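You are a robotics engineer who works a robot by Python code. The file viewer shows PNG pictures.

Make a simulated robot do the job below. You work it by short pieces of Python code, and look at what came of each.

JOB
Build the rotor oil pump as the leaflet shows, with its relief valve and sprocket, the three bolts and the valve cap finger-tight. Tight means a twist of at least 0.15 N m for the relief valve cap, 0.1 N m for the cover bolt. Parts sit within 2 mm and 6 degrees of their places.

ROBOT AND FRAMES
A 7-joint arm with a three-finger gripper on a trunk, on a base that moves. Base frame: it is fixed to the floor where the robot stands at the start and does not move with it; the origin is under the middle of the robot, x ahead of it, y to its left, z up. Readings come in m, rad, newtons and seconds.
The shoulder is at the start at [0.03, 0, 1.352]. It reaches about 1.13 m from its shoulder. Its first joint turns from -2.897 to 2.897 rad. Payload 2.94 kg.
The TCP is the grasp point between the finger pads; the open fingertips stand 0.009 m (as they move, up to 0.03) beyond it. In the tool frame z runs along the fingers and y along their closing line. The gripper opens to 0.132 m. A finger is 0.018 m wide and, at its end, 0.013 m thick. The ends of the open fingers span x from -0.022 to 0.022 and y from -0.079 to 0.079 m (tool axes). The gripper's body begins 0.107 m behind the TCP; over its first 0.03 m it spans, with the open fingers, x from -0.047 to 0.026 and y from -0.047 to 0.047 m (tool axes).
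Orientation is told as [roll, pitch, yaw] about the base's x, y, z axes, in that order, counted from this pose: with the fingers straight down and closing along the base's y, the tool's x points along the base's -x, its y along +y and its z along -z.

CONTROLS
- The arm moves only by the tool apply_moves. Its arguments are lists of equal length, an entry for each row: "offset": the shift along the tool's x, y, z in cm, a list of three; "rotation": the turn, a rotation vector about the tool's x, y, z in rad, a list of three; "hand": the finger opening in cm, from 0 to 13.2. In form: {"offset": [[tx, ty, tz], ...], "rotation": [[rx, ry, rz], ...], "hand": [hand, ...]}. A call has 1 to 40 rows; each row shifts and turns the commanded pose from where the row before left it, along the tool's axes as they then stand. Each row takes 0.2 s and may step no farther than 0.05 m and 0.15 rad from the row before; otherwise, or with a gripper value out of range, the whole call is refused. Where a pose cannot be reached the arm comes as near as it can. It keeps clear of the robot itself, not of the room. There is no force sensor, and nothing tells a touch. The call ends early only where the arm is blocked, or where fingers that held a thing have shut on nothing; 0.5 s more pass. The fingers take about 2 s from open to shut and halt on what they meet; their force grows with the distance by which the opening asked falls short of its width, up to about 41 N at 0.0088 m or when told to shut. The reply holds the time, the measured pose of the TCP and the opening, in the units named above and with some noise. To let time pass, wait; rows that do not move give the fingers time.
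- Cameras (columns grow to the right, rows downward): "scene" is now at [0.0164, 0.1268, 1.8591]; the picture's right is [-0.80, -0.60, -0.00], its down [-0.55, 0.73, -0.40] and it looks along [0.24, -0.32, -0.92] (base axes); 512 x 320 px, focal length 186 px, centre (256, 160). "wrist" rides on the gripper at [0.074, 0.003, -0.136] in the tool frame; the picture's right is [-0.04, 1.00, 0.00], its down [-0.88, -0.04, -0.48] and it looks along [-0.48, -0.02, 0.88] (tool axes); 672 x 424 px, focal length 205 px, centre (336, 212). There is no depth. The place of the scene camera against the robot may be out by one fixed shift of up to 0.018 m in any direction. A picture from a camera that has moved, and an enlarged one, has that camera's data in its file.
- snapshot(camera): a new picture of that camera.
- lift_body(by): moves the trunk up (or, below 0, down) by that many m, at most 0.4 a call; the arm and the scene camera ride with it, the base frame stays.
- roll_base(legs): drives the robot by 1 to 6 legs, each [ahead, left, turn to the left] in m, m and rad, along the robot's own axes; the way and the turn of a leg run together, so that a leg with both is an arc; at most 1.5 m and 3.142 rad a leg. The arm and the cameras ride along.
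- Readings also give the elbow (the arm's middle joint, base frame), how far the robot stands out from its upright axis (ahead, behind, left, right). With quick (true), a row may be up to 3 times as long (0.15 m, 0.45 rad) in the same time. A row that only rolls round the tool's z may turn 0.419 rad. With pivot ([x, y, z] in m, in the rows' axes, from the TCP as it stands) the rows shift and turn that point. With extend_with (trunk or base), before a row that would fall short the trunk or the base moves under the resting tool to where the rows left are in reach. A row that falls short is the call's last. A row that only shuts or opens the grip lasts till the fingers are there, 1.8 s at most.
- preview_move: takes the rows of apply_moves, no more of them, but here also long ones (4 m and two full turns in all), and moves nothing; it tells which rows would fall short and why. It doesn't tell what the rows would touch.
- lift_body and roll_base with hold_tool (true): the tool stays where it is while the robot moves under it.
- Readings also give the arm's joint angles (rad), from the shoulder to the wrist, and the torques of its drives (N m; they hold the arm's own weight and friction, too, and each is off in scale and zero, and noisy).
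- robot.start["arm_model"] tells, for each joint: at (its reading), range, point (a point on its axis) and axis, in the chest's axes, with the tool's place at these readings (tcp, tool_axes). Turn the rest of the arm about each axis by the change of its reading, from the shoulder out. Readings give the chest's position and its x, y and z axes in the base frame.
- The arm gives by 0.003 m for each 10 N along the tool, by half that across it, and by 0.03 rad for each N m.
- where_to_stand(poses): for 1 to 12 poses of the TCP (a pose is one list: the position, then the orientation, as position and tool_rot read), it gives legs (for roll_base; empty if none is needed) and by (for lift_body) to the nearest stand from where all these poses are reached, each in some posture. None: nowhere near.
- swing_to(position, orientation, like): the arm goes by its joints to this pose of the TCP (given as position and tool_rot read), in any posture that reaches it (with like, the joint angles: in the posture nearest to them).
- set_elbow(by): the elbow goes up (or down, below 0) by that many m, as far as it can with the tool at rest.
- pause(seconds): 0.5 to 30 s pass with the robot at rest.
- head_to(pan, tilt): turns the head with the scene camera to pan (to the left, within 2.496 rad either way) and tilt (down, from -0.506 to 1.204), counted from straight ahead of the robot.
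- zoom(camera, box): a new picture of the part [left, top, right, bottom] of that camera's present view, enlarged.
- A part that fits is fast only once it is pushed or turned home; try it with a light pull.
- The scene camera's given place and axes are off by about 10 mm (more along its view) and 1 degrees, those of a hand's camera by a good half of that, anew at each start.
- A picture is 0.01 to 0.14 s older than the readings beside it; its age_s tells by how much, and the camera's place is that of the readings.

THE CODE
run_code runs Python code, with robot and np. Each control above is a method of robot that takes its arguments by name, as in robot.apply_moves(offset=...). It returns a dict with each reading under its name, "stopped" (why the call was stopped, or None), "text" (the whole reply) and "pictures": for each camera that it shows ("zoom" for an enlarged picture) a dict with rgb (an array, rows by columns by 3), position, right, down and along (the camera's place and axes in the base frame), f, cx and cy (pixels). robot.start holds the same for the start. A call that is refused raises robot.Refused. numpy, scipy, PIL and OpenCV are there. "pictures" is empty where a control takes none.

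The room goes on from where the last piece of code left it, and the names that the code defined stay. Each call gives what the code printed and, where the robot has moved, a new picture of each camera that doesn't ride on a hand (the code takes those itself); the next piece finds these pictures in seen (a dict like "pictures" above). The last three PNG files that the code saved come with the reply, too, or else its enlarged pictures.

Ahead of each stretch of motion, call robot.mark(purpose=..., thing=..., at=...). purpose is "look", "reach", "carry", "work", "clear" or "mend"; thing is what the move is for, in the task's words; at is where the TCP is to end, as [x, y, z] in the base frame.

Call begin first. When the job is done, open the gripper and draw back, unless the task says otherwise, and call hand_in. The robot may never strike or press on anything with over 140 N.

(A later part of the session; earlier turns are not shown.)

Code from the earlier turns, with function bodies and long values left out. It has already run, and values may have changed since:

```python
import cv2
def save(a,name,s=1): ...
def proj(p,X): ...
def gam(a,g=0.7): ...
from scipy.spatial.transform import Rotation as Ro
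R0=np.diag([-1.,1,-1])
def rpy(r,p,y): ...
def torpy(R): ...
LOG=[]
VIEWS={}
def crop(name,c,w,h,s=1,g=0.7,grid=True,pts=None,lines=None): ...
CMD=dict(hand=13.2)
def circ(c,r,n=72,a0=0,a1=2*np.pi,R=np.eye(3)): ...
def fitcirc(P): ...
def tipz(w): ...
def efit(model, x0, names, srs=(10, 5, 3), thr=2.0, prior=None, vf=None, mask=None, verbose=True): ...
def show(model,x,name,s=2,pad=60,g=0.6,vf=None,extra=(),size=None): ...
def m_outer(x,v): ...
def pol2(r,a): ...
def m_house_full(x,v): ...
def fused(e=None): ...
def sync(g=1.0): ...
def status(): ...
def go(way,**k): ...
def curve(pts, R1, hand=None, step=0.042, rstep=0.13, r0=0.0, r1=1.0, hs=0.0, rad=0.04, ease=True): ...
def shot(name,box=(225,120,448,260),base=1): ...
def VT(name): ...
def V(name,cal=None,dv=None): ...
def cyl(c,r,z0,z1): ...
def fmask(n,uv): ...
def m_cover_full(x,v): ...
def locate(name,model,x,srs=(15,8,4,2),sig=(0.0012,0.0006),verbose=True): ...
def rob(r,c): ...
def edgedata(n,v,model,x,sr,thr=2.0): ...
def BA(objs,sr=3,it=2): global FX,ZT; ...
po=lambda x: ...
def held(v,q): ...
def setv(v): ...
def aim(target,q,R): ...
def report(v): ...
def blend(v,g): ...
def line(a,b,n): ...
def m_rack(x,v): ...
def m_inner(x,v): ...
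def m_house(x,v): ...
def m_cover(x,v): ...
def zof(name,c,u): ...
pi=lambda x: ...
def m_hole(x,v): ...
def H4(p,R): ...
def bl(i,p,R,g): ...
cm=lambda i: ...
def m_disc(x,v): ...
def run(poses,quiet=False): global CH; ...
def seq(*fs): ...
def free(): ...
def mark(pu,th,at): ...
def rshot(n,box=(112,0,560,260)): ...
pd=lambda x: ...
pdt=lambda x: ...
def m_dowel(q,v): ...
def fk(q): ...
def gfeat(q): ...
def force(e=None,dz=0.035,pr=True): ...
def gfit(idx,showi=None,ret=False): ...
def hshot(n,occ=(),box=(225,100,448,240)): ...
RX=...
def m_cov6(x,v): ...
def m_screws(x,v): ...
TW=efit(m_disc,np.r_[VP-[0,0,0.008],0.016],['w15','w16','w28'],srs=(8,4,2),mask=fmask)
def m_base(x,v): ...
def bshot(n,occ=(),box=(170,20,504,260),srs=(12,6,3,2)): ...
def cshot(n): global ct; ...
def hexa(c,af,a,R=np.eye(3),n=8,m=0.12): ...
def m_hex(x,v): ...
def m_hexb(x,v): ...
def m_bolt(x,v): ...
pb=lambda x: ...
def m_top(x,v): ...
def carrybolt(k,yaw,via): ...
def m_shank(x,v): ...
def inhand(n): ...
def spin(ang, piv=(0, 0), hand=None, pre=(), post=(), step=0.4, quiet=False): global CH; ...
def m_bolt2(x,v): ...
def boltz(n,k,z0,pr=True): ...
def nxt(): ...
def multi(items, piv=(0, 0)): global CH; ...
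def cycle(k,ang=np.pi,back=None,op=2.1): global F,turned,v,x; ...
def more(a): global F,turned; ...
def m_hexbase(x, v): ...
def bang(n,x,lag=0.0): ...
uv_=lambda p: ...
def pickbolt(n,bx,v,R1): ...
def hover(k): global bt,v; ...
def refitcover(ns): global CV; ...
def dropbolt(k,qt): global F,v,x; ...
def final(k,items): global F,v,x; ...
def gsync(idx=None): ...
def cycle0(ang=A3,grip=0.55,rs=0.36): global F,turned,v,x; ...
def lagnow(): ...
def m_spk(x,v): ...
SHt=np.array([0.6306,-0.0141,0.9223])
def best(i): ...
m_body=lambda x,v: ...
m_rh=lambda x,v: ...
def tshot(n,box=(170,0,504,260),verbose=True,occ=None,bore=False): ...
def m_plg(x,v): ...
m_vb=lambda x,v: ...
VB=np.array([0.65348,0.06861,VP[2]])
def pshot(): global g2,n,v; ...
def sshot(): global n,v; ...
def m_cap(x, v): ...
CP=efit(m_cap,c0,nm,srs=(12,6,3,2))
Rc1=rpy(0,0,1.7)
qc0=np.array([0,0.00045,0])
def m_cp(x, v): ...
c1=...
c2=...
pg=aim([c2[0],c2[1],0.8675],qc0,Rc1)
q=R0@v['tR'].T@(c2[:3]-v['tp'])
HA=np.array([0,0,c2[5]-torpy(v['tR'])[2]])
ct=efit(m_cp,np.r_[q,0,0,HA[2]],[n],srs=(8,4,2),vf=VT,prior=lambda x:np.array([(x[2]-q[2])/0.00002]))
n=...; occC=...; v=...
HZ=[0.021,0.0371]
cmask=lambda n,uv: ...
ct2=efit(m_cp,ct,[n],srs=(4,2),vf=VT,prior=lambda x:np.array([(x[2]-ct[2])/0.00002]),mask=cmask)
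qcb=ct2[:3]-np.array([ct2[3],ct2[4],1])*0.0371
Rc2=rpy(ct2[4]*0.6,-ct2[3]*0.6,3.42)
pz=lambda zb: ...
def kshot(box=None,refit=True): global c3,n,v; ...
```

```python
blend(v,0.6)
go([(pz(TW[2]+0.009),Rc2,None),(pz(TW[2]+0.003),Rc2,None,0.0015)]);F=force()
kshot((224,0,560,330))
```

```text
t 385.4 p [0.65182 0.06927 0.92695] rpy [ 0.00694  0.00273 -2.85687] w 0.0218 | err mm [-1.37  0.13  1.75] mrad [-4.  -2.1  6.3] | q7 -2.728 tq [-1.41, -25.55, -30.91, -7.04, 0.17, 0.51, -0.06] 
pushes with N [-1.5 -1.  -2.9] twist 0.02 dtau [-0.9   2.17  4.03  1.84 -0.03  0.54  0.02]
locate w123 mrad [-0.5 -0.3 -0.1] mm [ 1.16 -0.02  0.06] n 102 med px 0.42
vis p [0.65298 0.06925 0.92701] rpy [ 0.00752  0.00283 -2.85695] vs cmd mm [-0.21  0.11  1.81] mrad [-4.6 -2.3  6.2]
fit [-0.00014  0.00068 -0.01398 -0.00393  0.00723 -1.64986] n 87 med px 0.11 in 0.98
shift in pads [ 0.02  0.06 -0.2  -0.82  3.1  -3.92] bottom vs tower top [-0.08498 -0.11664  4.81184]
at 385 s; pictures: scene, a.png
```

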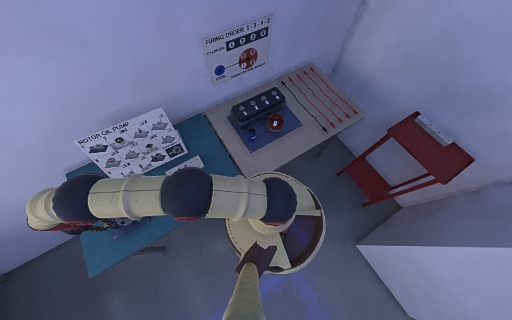

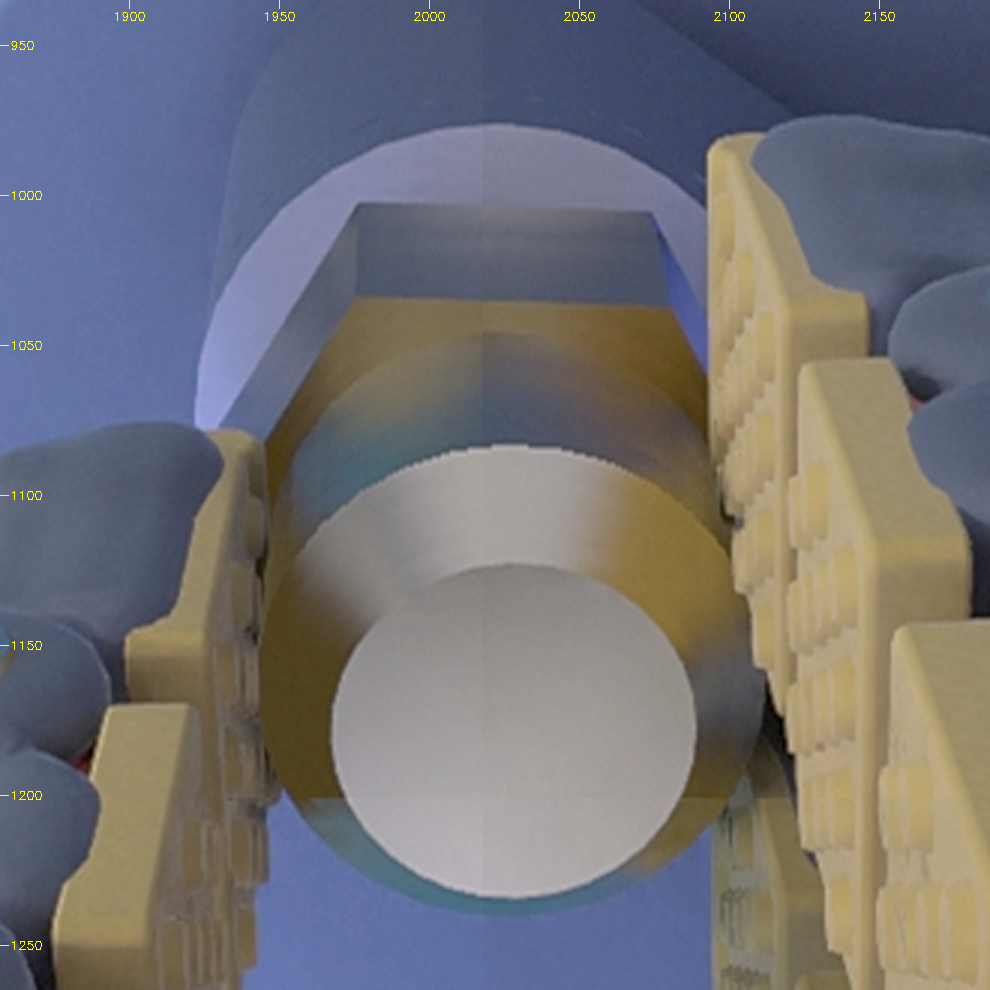

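```python
mark('work','relief valve cap',aim([VB[0],VB[1],TW[2]],qcb,Rc2))
PVc=(0,0.0005)
multi([('d',np.array([0.0002,0.0001,-0.0006])),('r',5.5,0.37)],PVc);F=force();turned=5.5
kshot()
print(LOG[-1]["joints allow a turn about the tool's z of"])
save(show(m_top,None,n,s=0.8,pad=150),'b.png')
```

```text
t 389.2 p [0.65232 0.06986 0.92556] rpy [ 0.00388  0.00167 -2.08263] w 0.0212 | err mm [-0.77  0.86  0.96] mrad [ 1.4 -1.7 -2.6] | q7 2.773 tq [-0.63, -25.05, -31.33, -7.1, 0.32, 1.31, -0.08] 
pushes with N [-3.5 -2.3 -0.3] twist -0.00 dtau [-0.12  2.61  3.53  1.73  0.12  1.34 -0.  ]
locate w124 mrad [-0.3  0.1  0.6] mm [ 0.58 -0.69  0.2 ] n 97 med px 0.55
vis p [0.6529  0.06917 0.92575] rpy [ 0.00396  0.00134 -2.08199] vs cmd mm [-0.18  0.17  1.16] mrad [ 1.1 -1.6 -2. ]
fit [ 0.00009  0.00065 -0.0139  -0.00359  0.00306 -1.63602] n 87 med px 0.11 in 0.99
shift in pads [ 0.25  0.03 -0.13 -0.48 -1.07  9.91] bottom vs tower top [0.05475 0.33091 3.55592]
[0.175, -5.76]
at 389 s; pictures: scene, a.png, b.png
```

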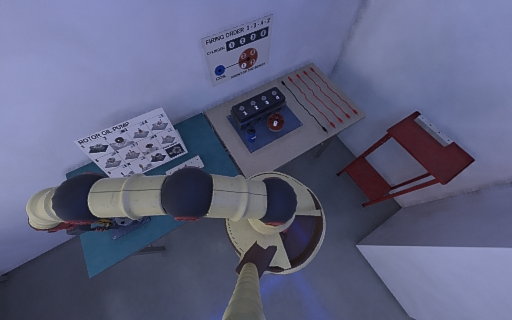

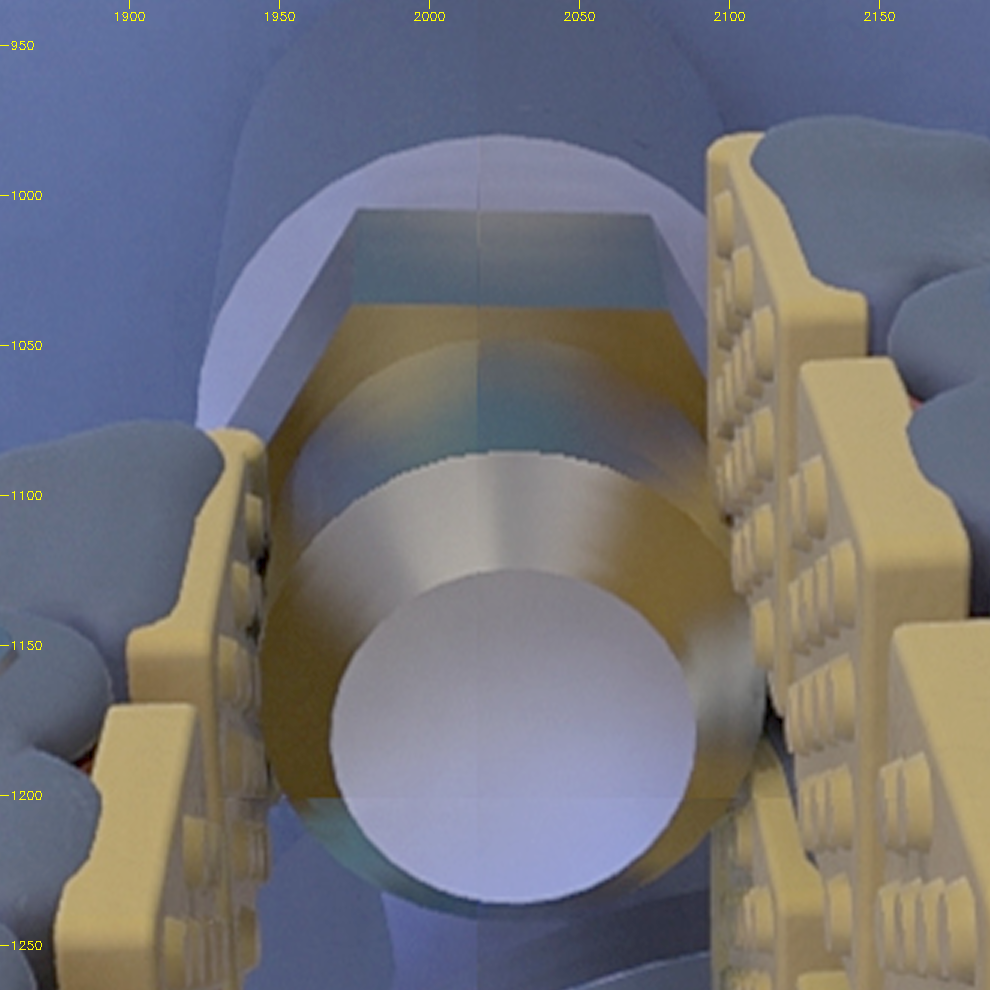

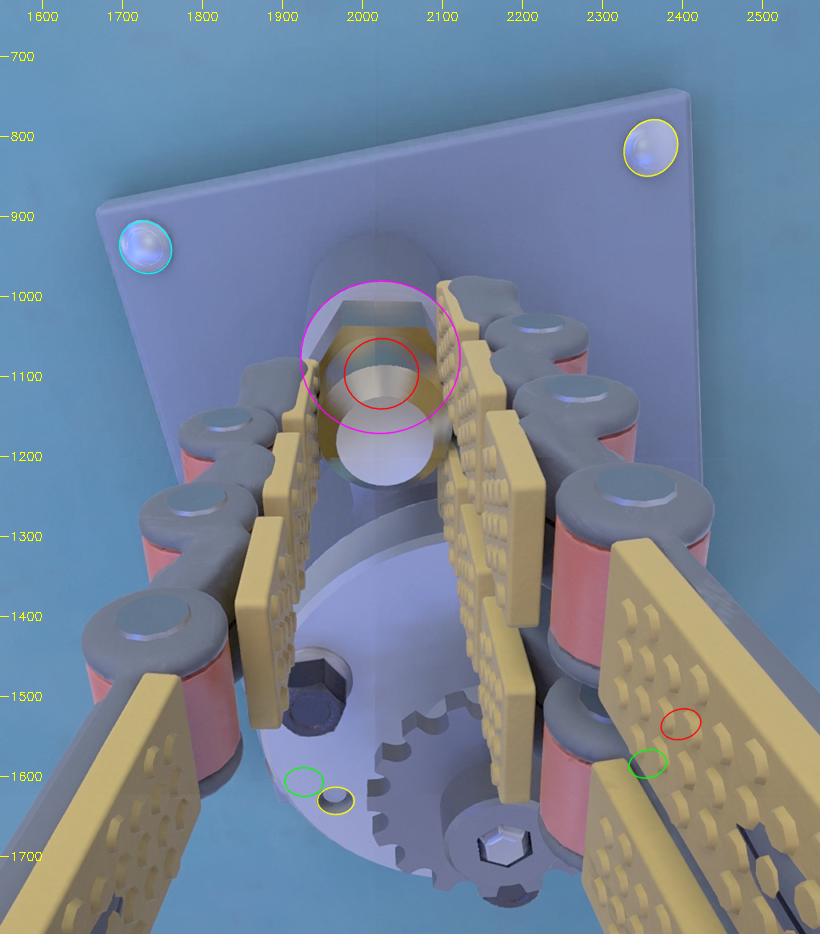

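```python
S5=5*np.pi/3
def kshot(box=None):
    global n,v,c3,gap
    n=nxt();v=tshot(n,box=box or (112,0,560,330),occ=occC,verbose=False)
    top=np.array([VB[0],VB[1],TW[2]+0.0371+max(0,0.00481-turned*0.0015/2/np.pi)])
    q=R0@v['tR'].T@(top-v['tp'])
    c3=efit(m_cp,np.r_[q,0,0,c3[5]],[n],srs=(8,4,2),vf=VT,mask=cmask,prior=lambda x:np.array([x[3]/0.004,x[4]/0.004]))
    w=held(v,c3[:3])-[VB[0],VB[1],TW[2]+0.0371];gap=w[2]
    print('turns %.2f'%(turned/2/np.pi),'lag %.3f'%(c3[5]-ct2[5]),'vs seat mm',np.round(w*1e3,2),'expected %.2f'%((0.00481-turned*0.0015/2/np.pi)*1e3),'tips z %.4f'%(v['tp'][2]-0.0298))
    save(show(m_cp,c3,n,s=3,size=(330,330),vf=VT),'a.png')
multi([('h',2.9),('r',-S5,0.41),('h',1.6),('d',np.array([0.0002,0.0001,-0.001])),('r',S5,0.38)],PVc);F=force();turned+=S5
kshot()
```

```text
t 397.3 p [0.65254 0.06809 0.92456] rpy [ 0.00285 -0.00644 -2.07906] w 0.0212 | err mm [-0.75 -1.01  0.97] mrad [-5.1  3.1  0.9] | q7 2.772 tq [1.52, -26.3, -33.64, -8.72, -0.27, -1.06, -0.09] 
pushes with N [ 4.   0.3 -4.9] twist -0.01 dtau [ 2.03  1.49  1.23  0.12 -0.47 -1.03 -0.01]
vis p [0.65288 0.0683  0.92379] rpy [ 0.00284 -0.00635 -2.07866] vs cmd mm [-0.41 -0.8   0.19] mrad [-5.1  3.1  1.3]
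fit [-0.00082  0.00024 -0.01305  0.00187  0.00113 -1.64272] n 90 med px 0.13 in 1.00
turns 1.71 lag 0.003 vs seat mm [-0.    0.19  2.31] expected 2.25 tips z 0.8940
at 397 s; pictures: scene, a.png
```

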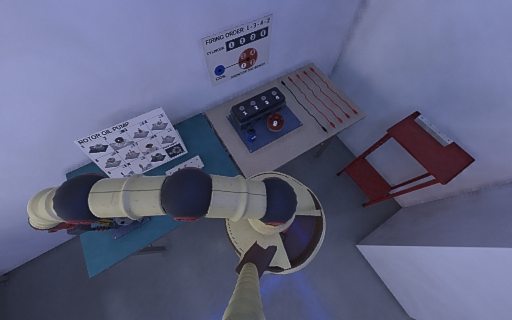

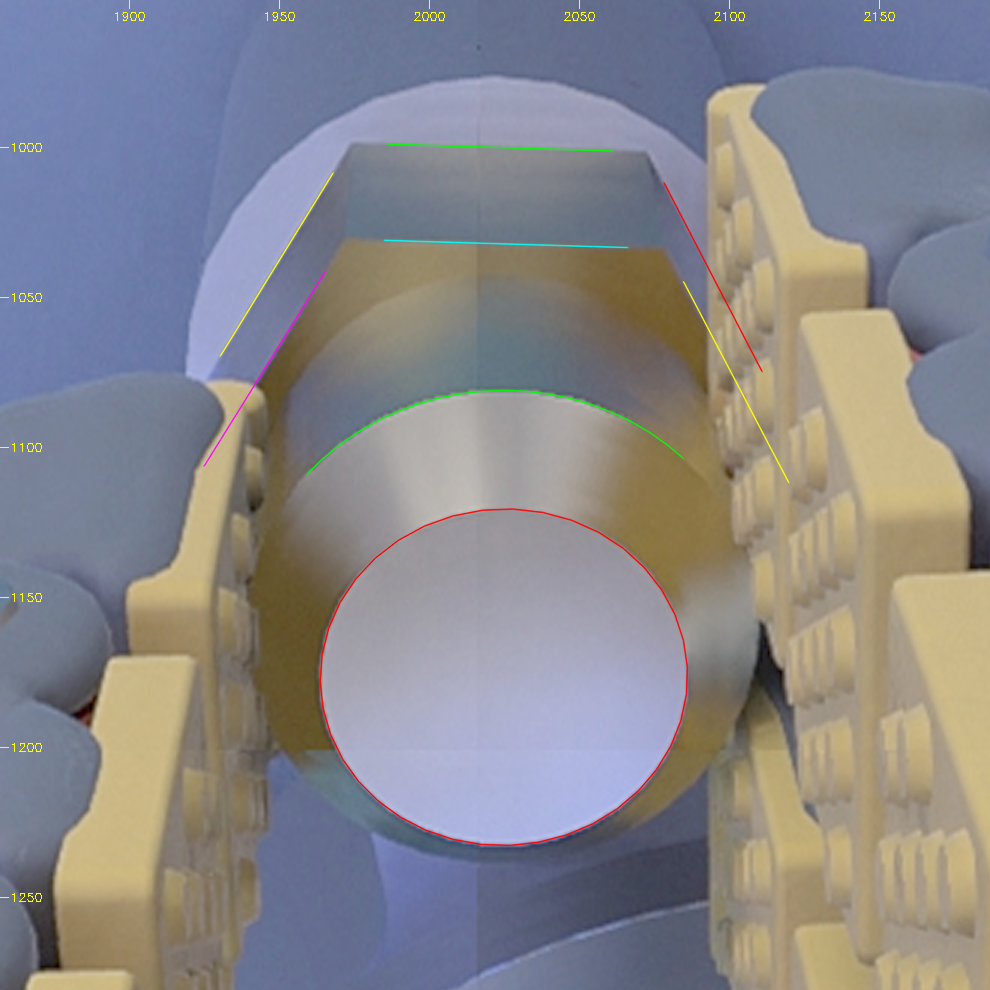

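```python
multi([('h',2.9),('r',-S5,0.41),('h',1.6),('d',np.array([0.0,0.0001,-0.001])),('r',S5,0.38)],PVc);F=force();turned+=S5
kshot()
```

```text
t 405.2 p [0.65259 0.06934 0.92181] rpy [ 0.00512  0.00029 -2.08333] w 0.0216 | err mm [-0.69  0.14 -0.79] mrad [-0.4 -2.1 -3.3] | q7 2.779 tq [-0.41, -28.15, -34.53, -8.08, 0.11, 1.2, -0.14] 
pushes with N [-2.9 -2.7  3.7] twist -0.06 dtau [ 0.1  -0.46  0.24  0.69 -0.09  1.23 -0.06]
vis p [0.65289 0.06943 0.92201] rpy [ 0.005    0.00041 -2.08275] vs cmd mm [-0.4   0.23 -0.59] mrad [-0.2 -2.1 -2.7]
fit [ 0.00064  0.00084 -0.01281 -0.00145  0.00229 -1.6563 ] n 86 med px 0.12 in 0.99
turns 2.54 lag -0.010 vs seat mm [-0.11 -0.17  0.78] expected 1.00 tips z 0.8922
at 405 s; pictures: scene, a.png
```

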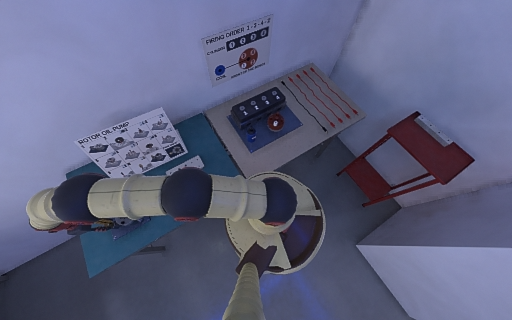

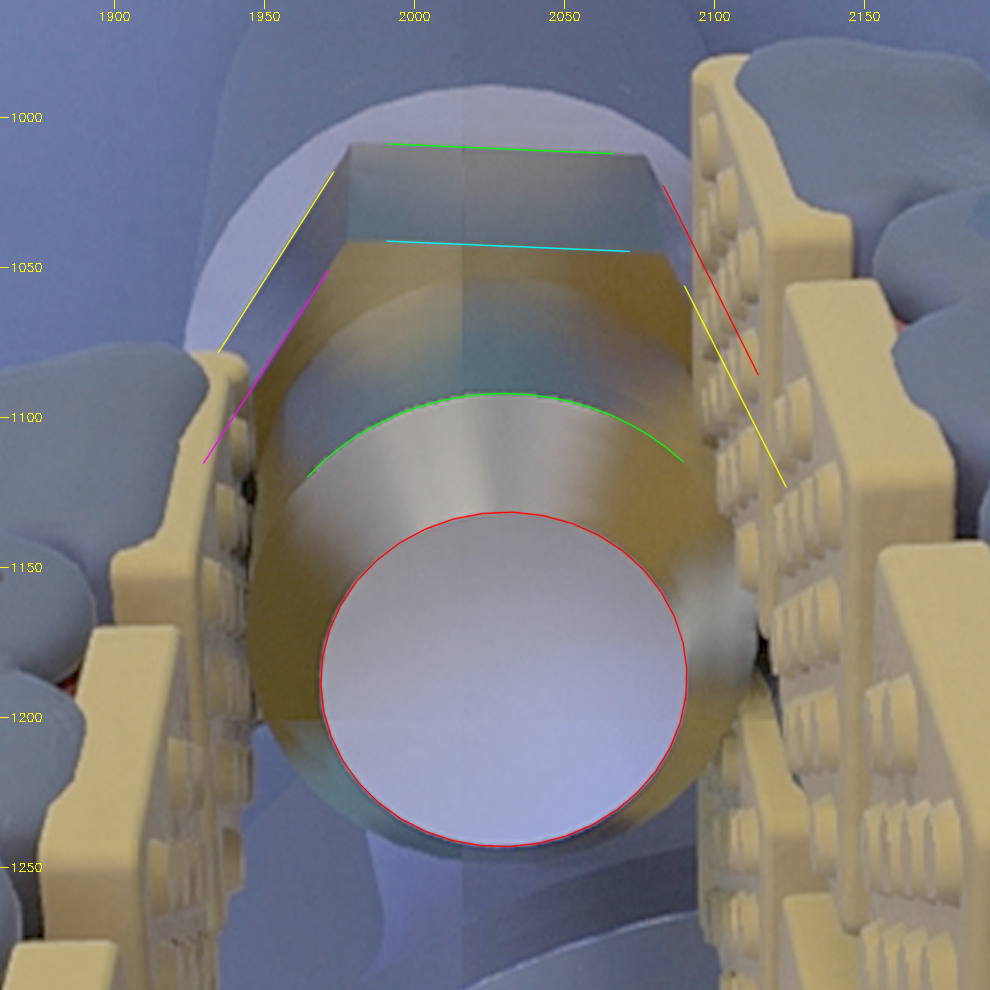

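```python
multi([('h',2.9),('r',-S5,0.41),('h',1.5),('d',np.array([0.0,0.0,-0.0005])),('r',2.8,0.35)],PVc);F=force();turned+=2.8
kshot()
tw=lambda:LOG[-1]['joint torques'][6]+0.09
for i in range(5):
    if tw()>0.10 or c3[5]-ct2[5]>0.03: break
    multi([('r',0.35,0.18)],PVc);F=force();turned+=0.35;kshot()
```

```text
t 412.3 p [0.65299 0.06865 0.92117] rpy [-0.00496  0.00512  0.35981] w 0.0214 | err mm [-0.91  0.16 -0.94] mrad [-4.6  5.5  3.8] | q7 0.33 tq [4.06, -27.5, -34.6, -9.02, -0.69, -0.72, -0.02] 
pushes with N [ 4.6 -2.2 -2.4] twist 0.06 dtau [ 4.57  0.33  0.27 -0.19 -0.89 -0.69  0.06]
vis p [0.65268 0.06801 0.92153] rpy [-0.00485  0.00462  0.36001] vs cmd mm [-1.22 -0.48 -0.57] mrad [-4.3  5.1  4. ]
fit [ 0.00105  0.00029 -0.01323 -0.00522 -0.00222 -1.53027] n 89 med px 0.13 in 0.99
turns 2.99 lag 0.116 vs seat mm [ 0.04 -0.04 -0.14] expected 0.33 tips z 0.8917
at 412 s; pictures: scene, a.png
```

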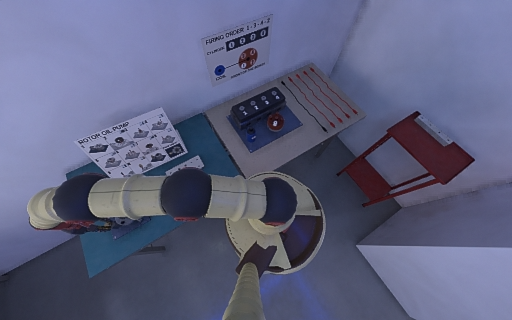

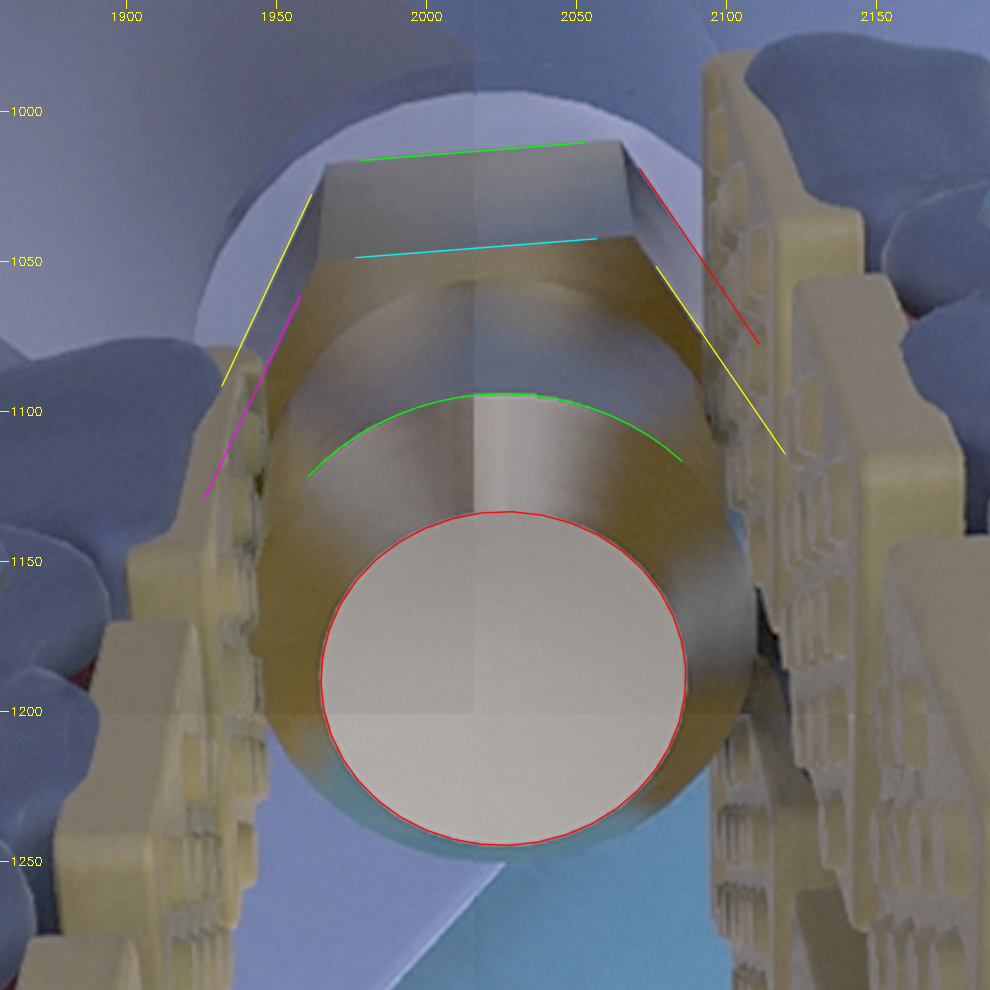

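```python
ang=lambda:c3[5]+torpy(v['tR'])[2]
a0=ang()
multi([('h',1.2),('r',0.35,0.12)],PVc);F=force();turned+=0.35;kshot();print('cap turned by',a0-ang())
```

```text
t 413.7 p [0.65238 0.06972 0.92159] rpy [-0.00388  0.00308  0.02582] w 0.0213 | err mm [-1.35  1.26 -0.51] mrad [-2.1  5.5 19.8] | q7 0.661 tq [7.34, -27.75, -34.33, -8.46, -0.85, 0.18, 0.39] 
pushes with N [ 3.6 -5.5  0.2] twist 0.47 dtau [ 7.85  0.02  0.5   0.34 -1.05  0.21  0.47]
vis p [0.65208 0.06875 0.92184] rpy [-0.00381  0.00272  0.02574] vs cmd mm [-1.64  0.29 -0.26] mrad [-2.   5.2 19.8]
fit [ 0.0014  -0.00002 -0.01322 -0.00465 -0.00098 -1.38322] n 88 med px 0.13 in 0.99
turns 3.04 lag 0.263 vs seat mm [-0.04  0.1   0.19] expected 0.24 tips z 0.8920
cap turned by 0.18721714957139812
at 414 s; pictures: scene, a.png
```

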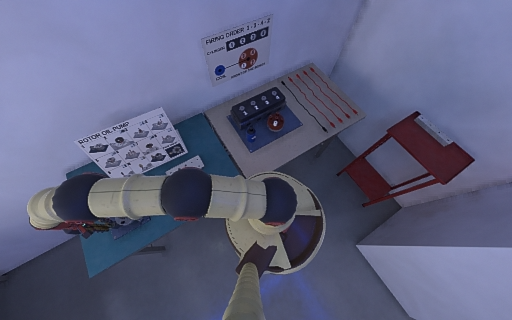

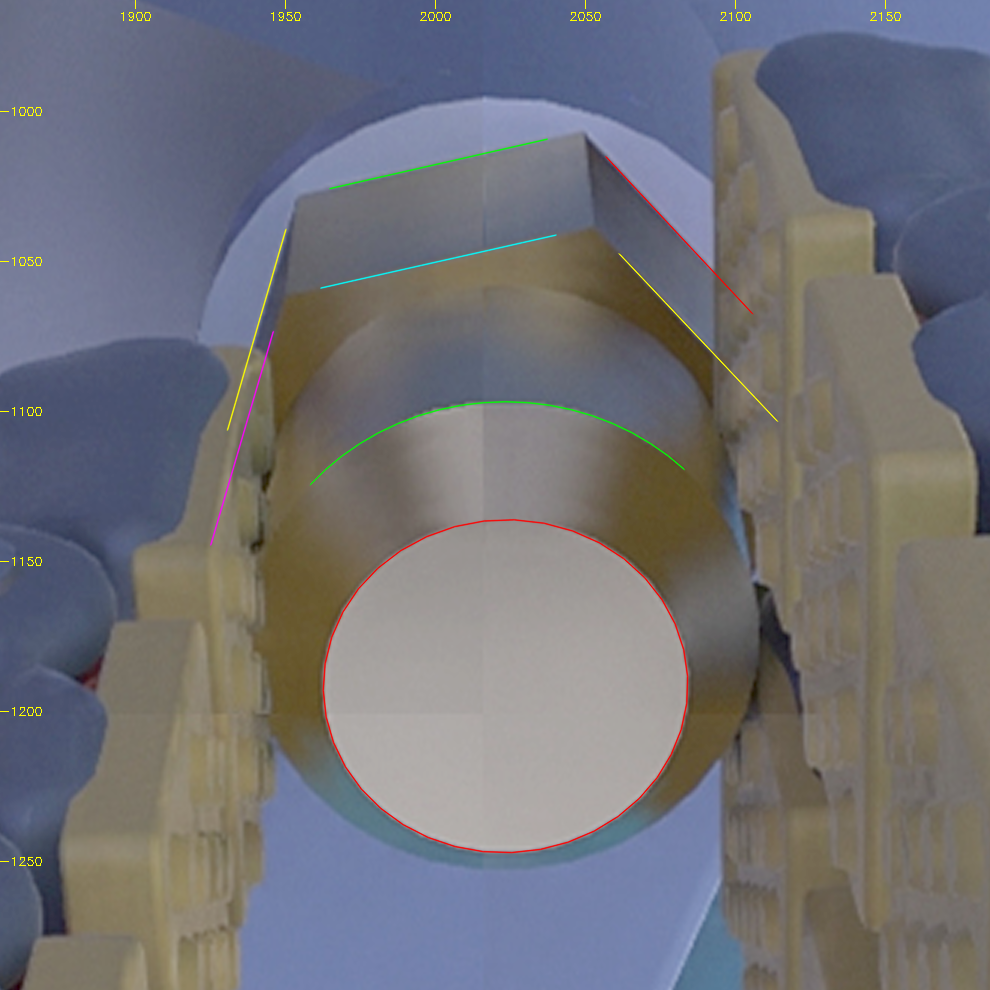

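```python
aT=ang()
pe=np.array([0.60,0.0,1.06])
mark('clear','relief valve cap',pe)
multi([('h',4.0)]);force()
p0=CMD['p'].copy()
P=curve([[p0[0],p0[1],0.985],pe],None,hand=9.0,hs=0.3,rad=0.03)
run(P);free();force()
n=nxt();v=tshot(n,box=(224,80,480,280))
save(crop(n,proj(v,np.array([0.638,0.015,0.88])),900,700,1.5),'a.png')
r=robot.zoom(camera='scene',box=[100,190,160,245]);save(cv2.resize(gam(r['pictures']['zoom']['rgb'],0.7).astype(np.uint8),None,fx=2,fy=2,interpolation=cv2.INTER_CUBIC),'b.png')
```

```text
t 414.6 p [0.65355 0.06695 0.92161] rpy [-0.00362 -0.00575  0.01273] w 0.0396 | err mm [-0.18 -1.51 -0.49] mrad [-1.7 -3.3  6.7] | q7 0.681 tq [0.5, -27.74, -34.36, -8.51, 0.15, -0.13, -0.13] 
pushes with N [ 0.6 -0.3 -0.7] twist -0.05 dtau [ 1.01 -0.01  0.44  0.27 -0.05 -0.1  -0.05]
t 416.4 p [ 0.59895 -0.00051  1.05844] rpy [-0.00344 -0.00612  0.01549] w 0.0896 | err mm [-1.05 -0.51 -1.56] mrad [-1.5 -3.7  9.5] | q7 0.653 tq [-1.08, -22.99, -33.88, -8.72, 0.18, -0.14, -0.05] 
pushes with N [ 0.2  0.4 -0.3] twist 0.03 dtau [-0.56  0.44 -0.24 -0.22 -0.02 -0.11  0.03]
locate w129 mrad [ 0.  -0.7 -0.3] mm [ 0.48 -0.27  0.58] n 207 med px 0.38
vis p [ 0.59943 -0.00078  1.05902] rpy [-0.00343 -0.0068   0.01523] vs cmd mm [-0.57 -0.78 -0.98] mrad [-1.5 -4.3  9.2]
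at 416 s; pictures: scene, a.png, b.png
```

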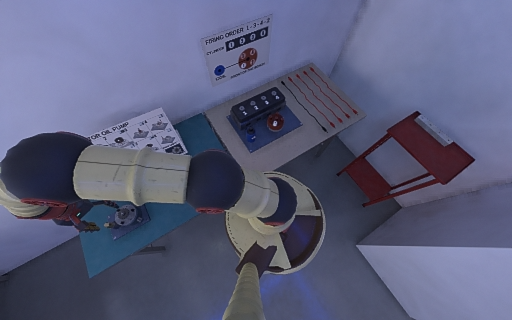

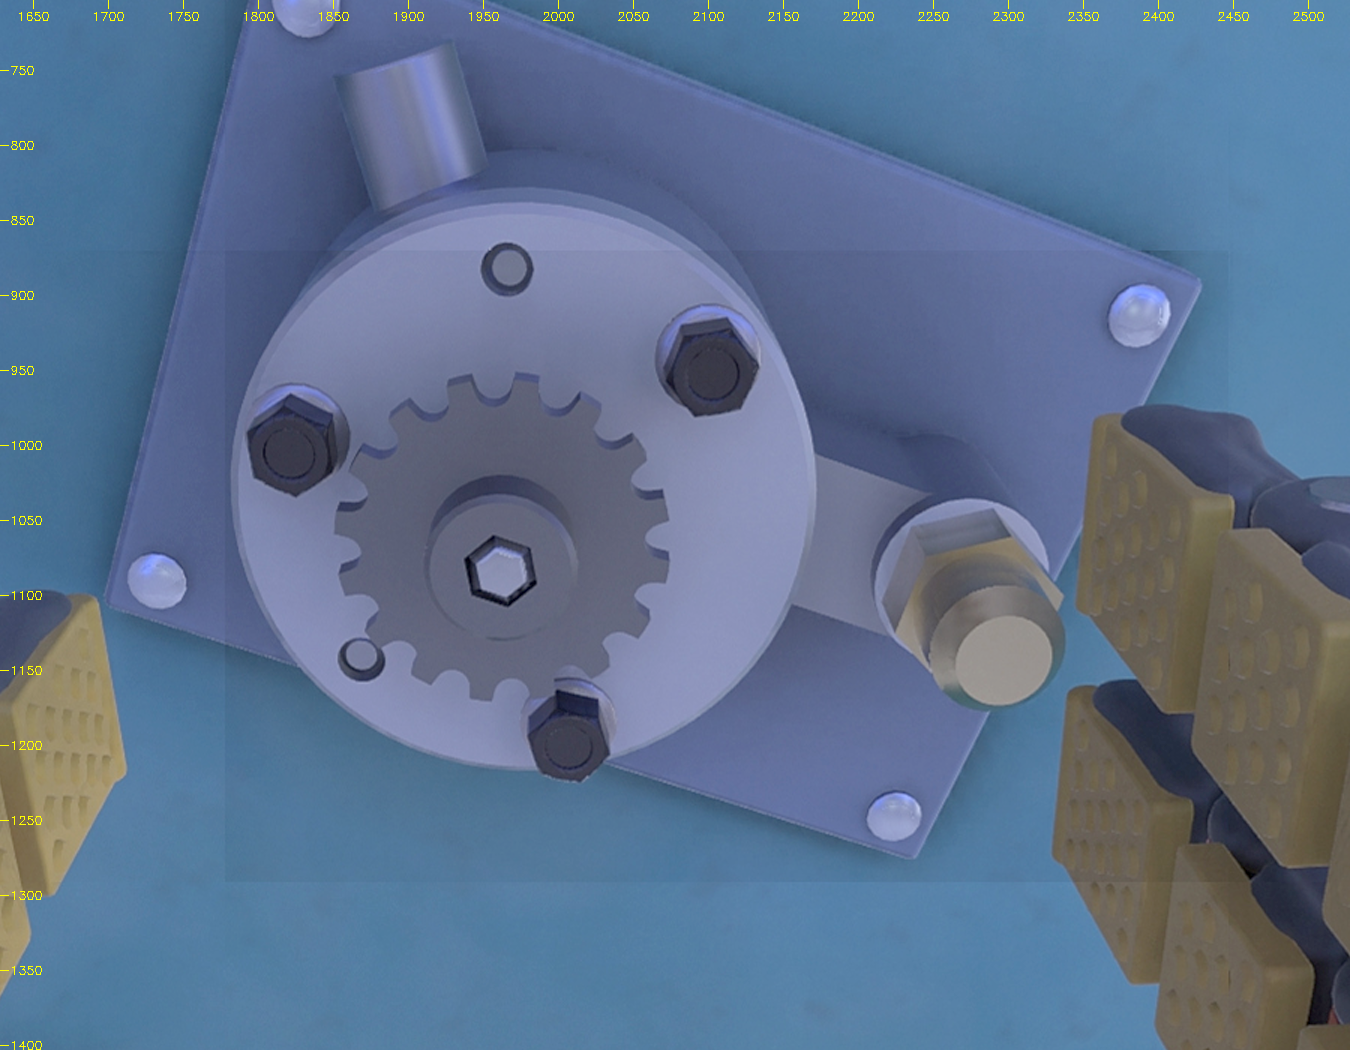

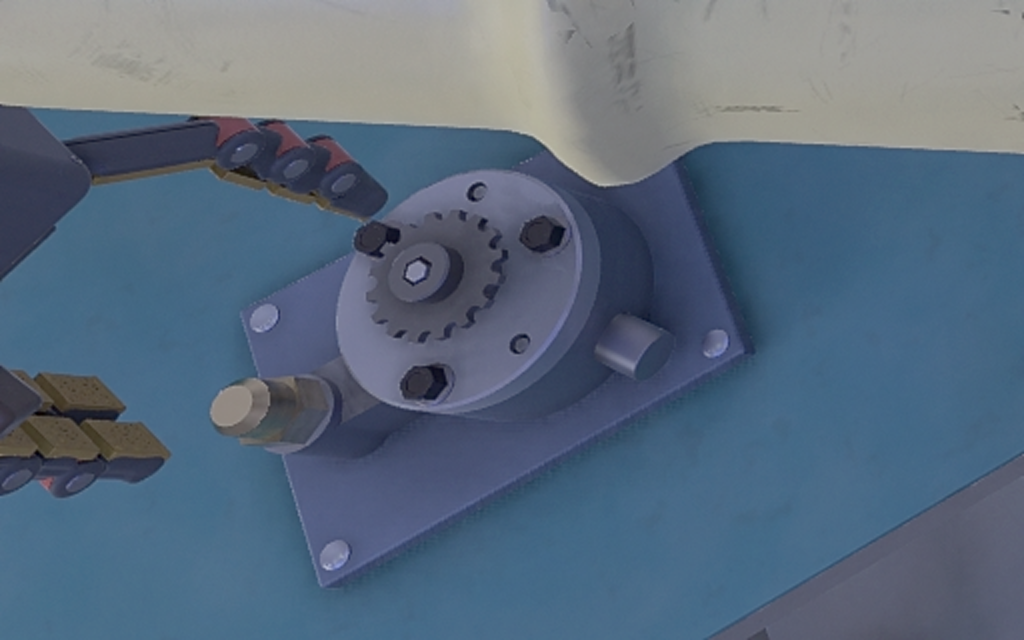

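```python
HA=np.array([VB[0],VB[1],aT])
cf=efit(m_cp,[VB[0],VB[1],TW[2]+0.0371,0,0,aT],[n],srs=(5,3,2),prior=lambda x:np.array([x[3]/0.004,x[4]/0.004,(x[0]-VB[0])/0.0001,(x[1]-VB[1])/0.0001]))
print('cap vs seat mm',(cf[:3]-[VB[0],VB[1],TW[2]+0.0371])*1e3,'sprang back rad',cf[5]-aT)
sf=efit(m_spk,[SHt[0],SHt[1],0.9214,-1.94,0.0104],[n,'w104','w121'],srs=(5,3,2));print('sprocket',(sf[:3]-[SHt[0],SHt[1],0.9214])*1e3)
print([k for k in VIEWS if not k.startswith('w')])
r=robot.snapshot(camera='wrist');save(cv2.resize(gam(r['pictures']['wrist']['rgb'],0.7).astype(np.uint8),None,fx=2,fy=2),'a.png')
k=[k for k in VIEWS if not k.startswith('w')][0]
save(crop(k,proj(V(k),np.array([0.80,-0.45,0.95])),760,560,2.0),'b.png')
```

```text
fit [ 0.65348  0.0686   0.90802 -0.00214 -0.00071 -1.35597] n 96 med px 0.08 in 1.00
cap vs seat mm [ 0.0023  -0.00997 -0.40848] sprang back rad 0.001508987646256621
fit [ 0.63079 -0.01412  0.92132 -1.94933  0.01043] n 144 med px 0.20 in 1.00
sprocket [ 0.19304 -0.02128 -0.07788]
['s1', 's3', 'W1', 'S1', 'S2', 's3b', 's10', 's74']
at 416 s; pictures: a.png, b.png
```

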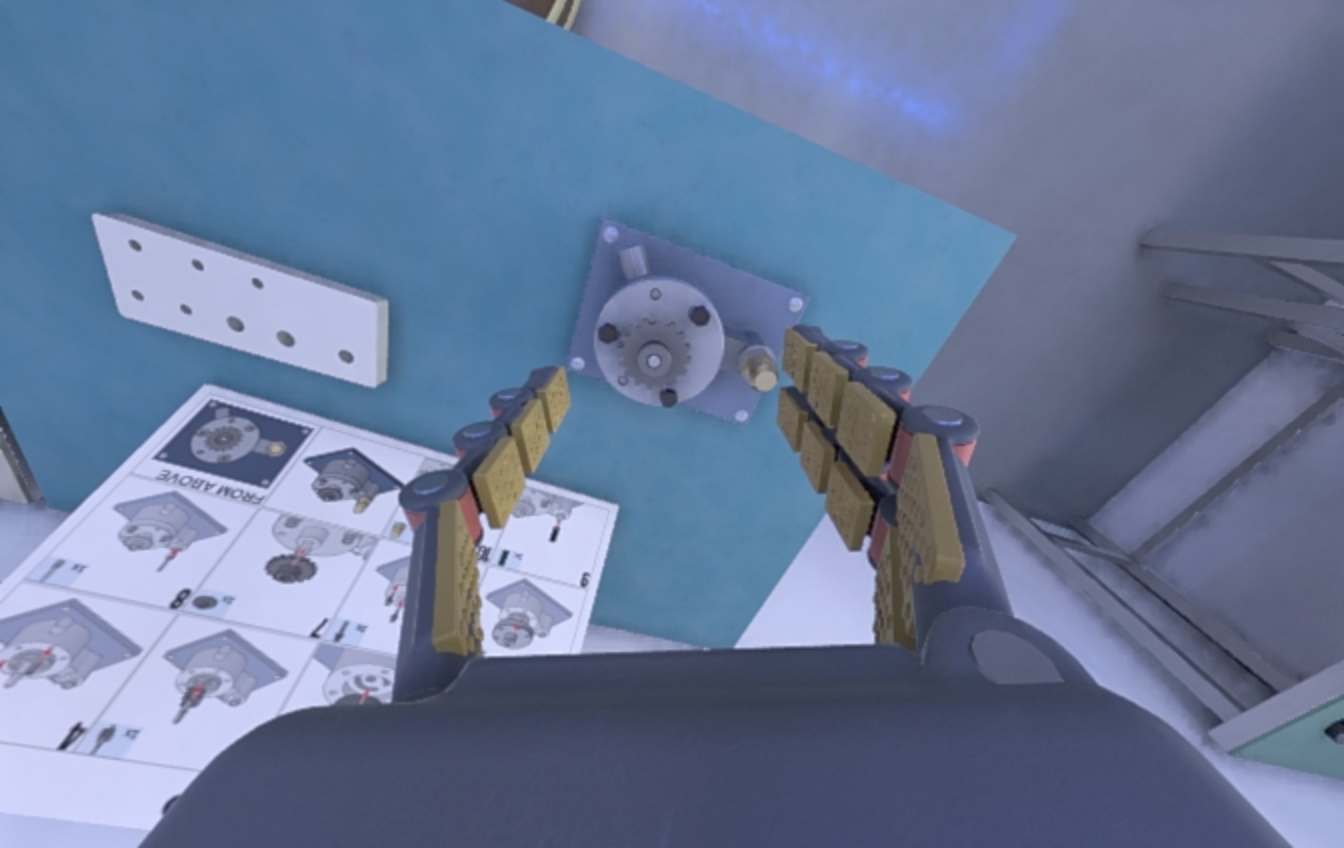

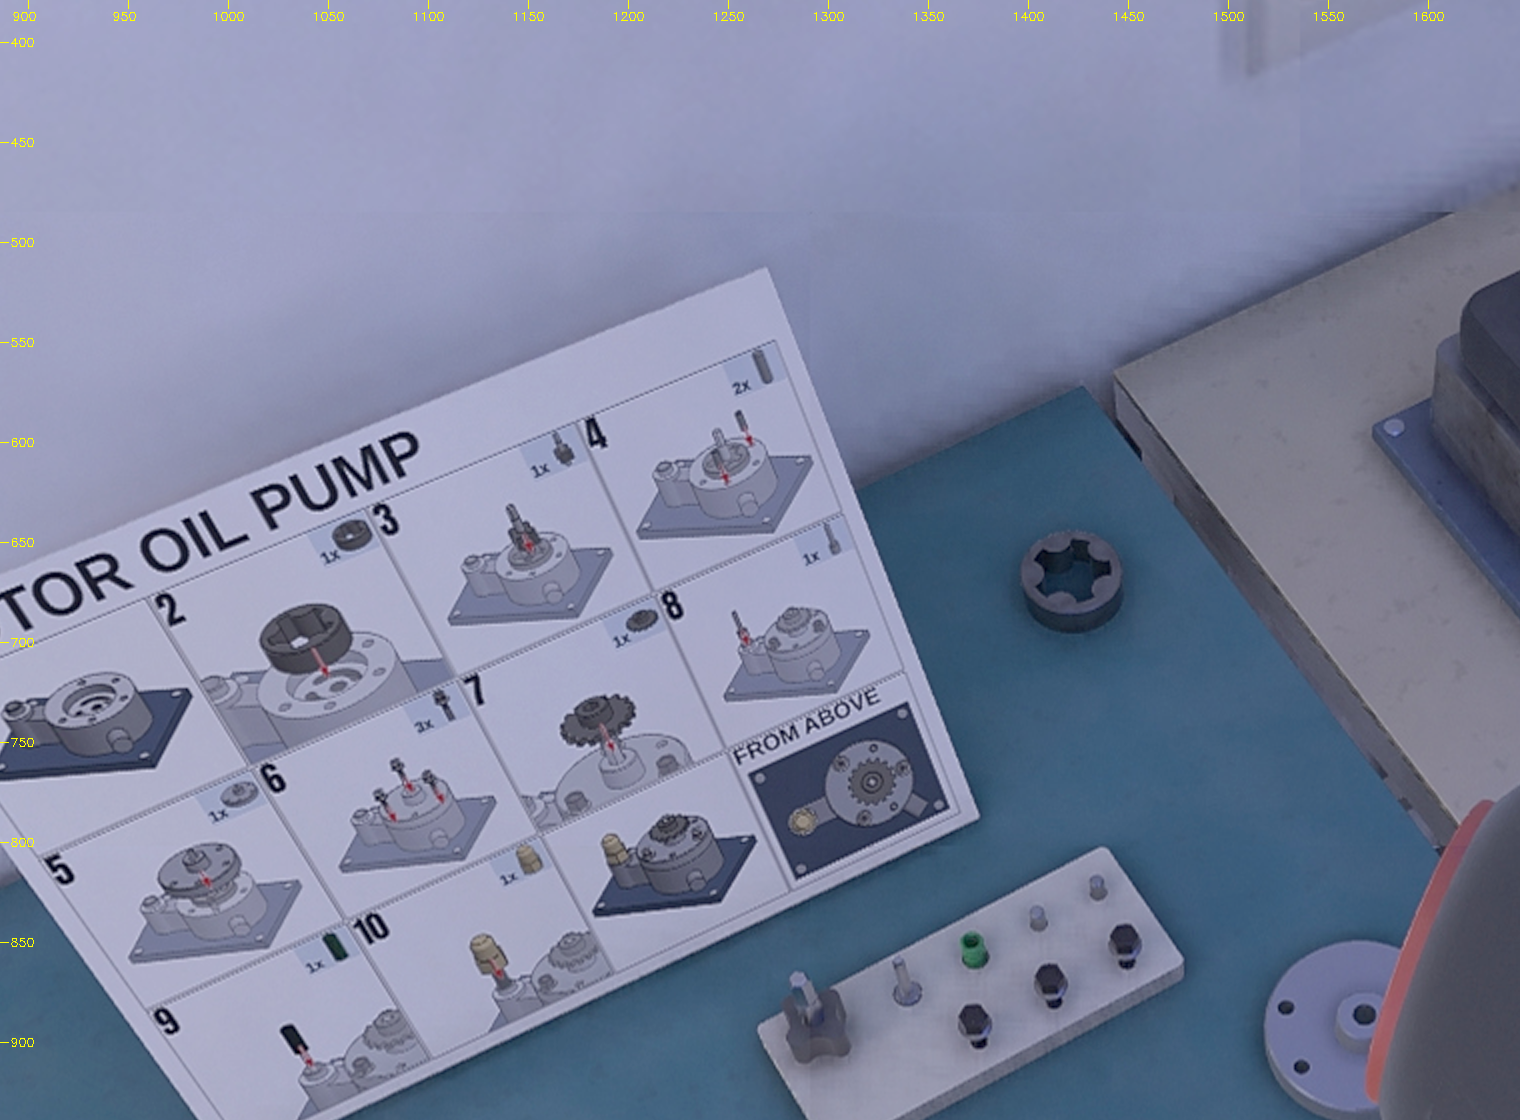

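Request:
hand_in()

```text
Handed in.
```

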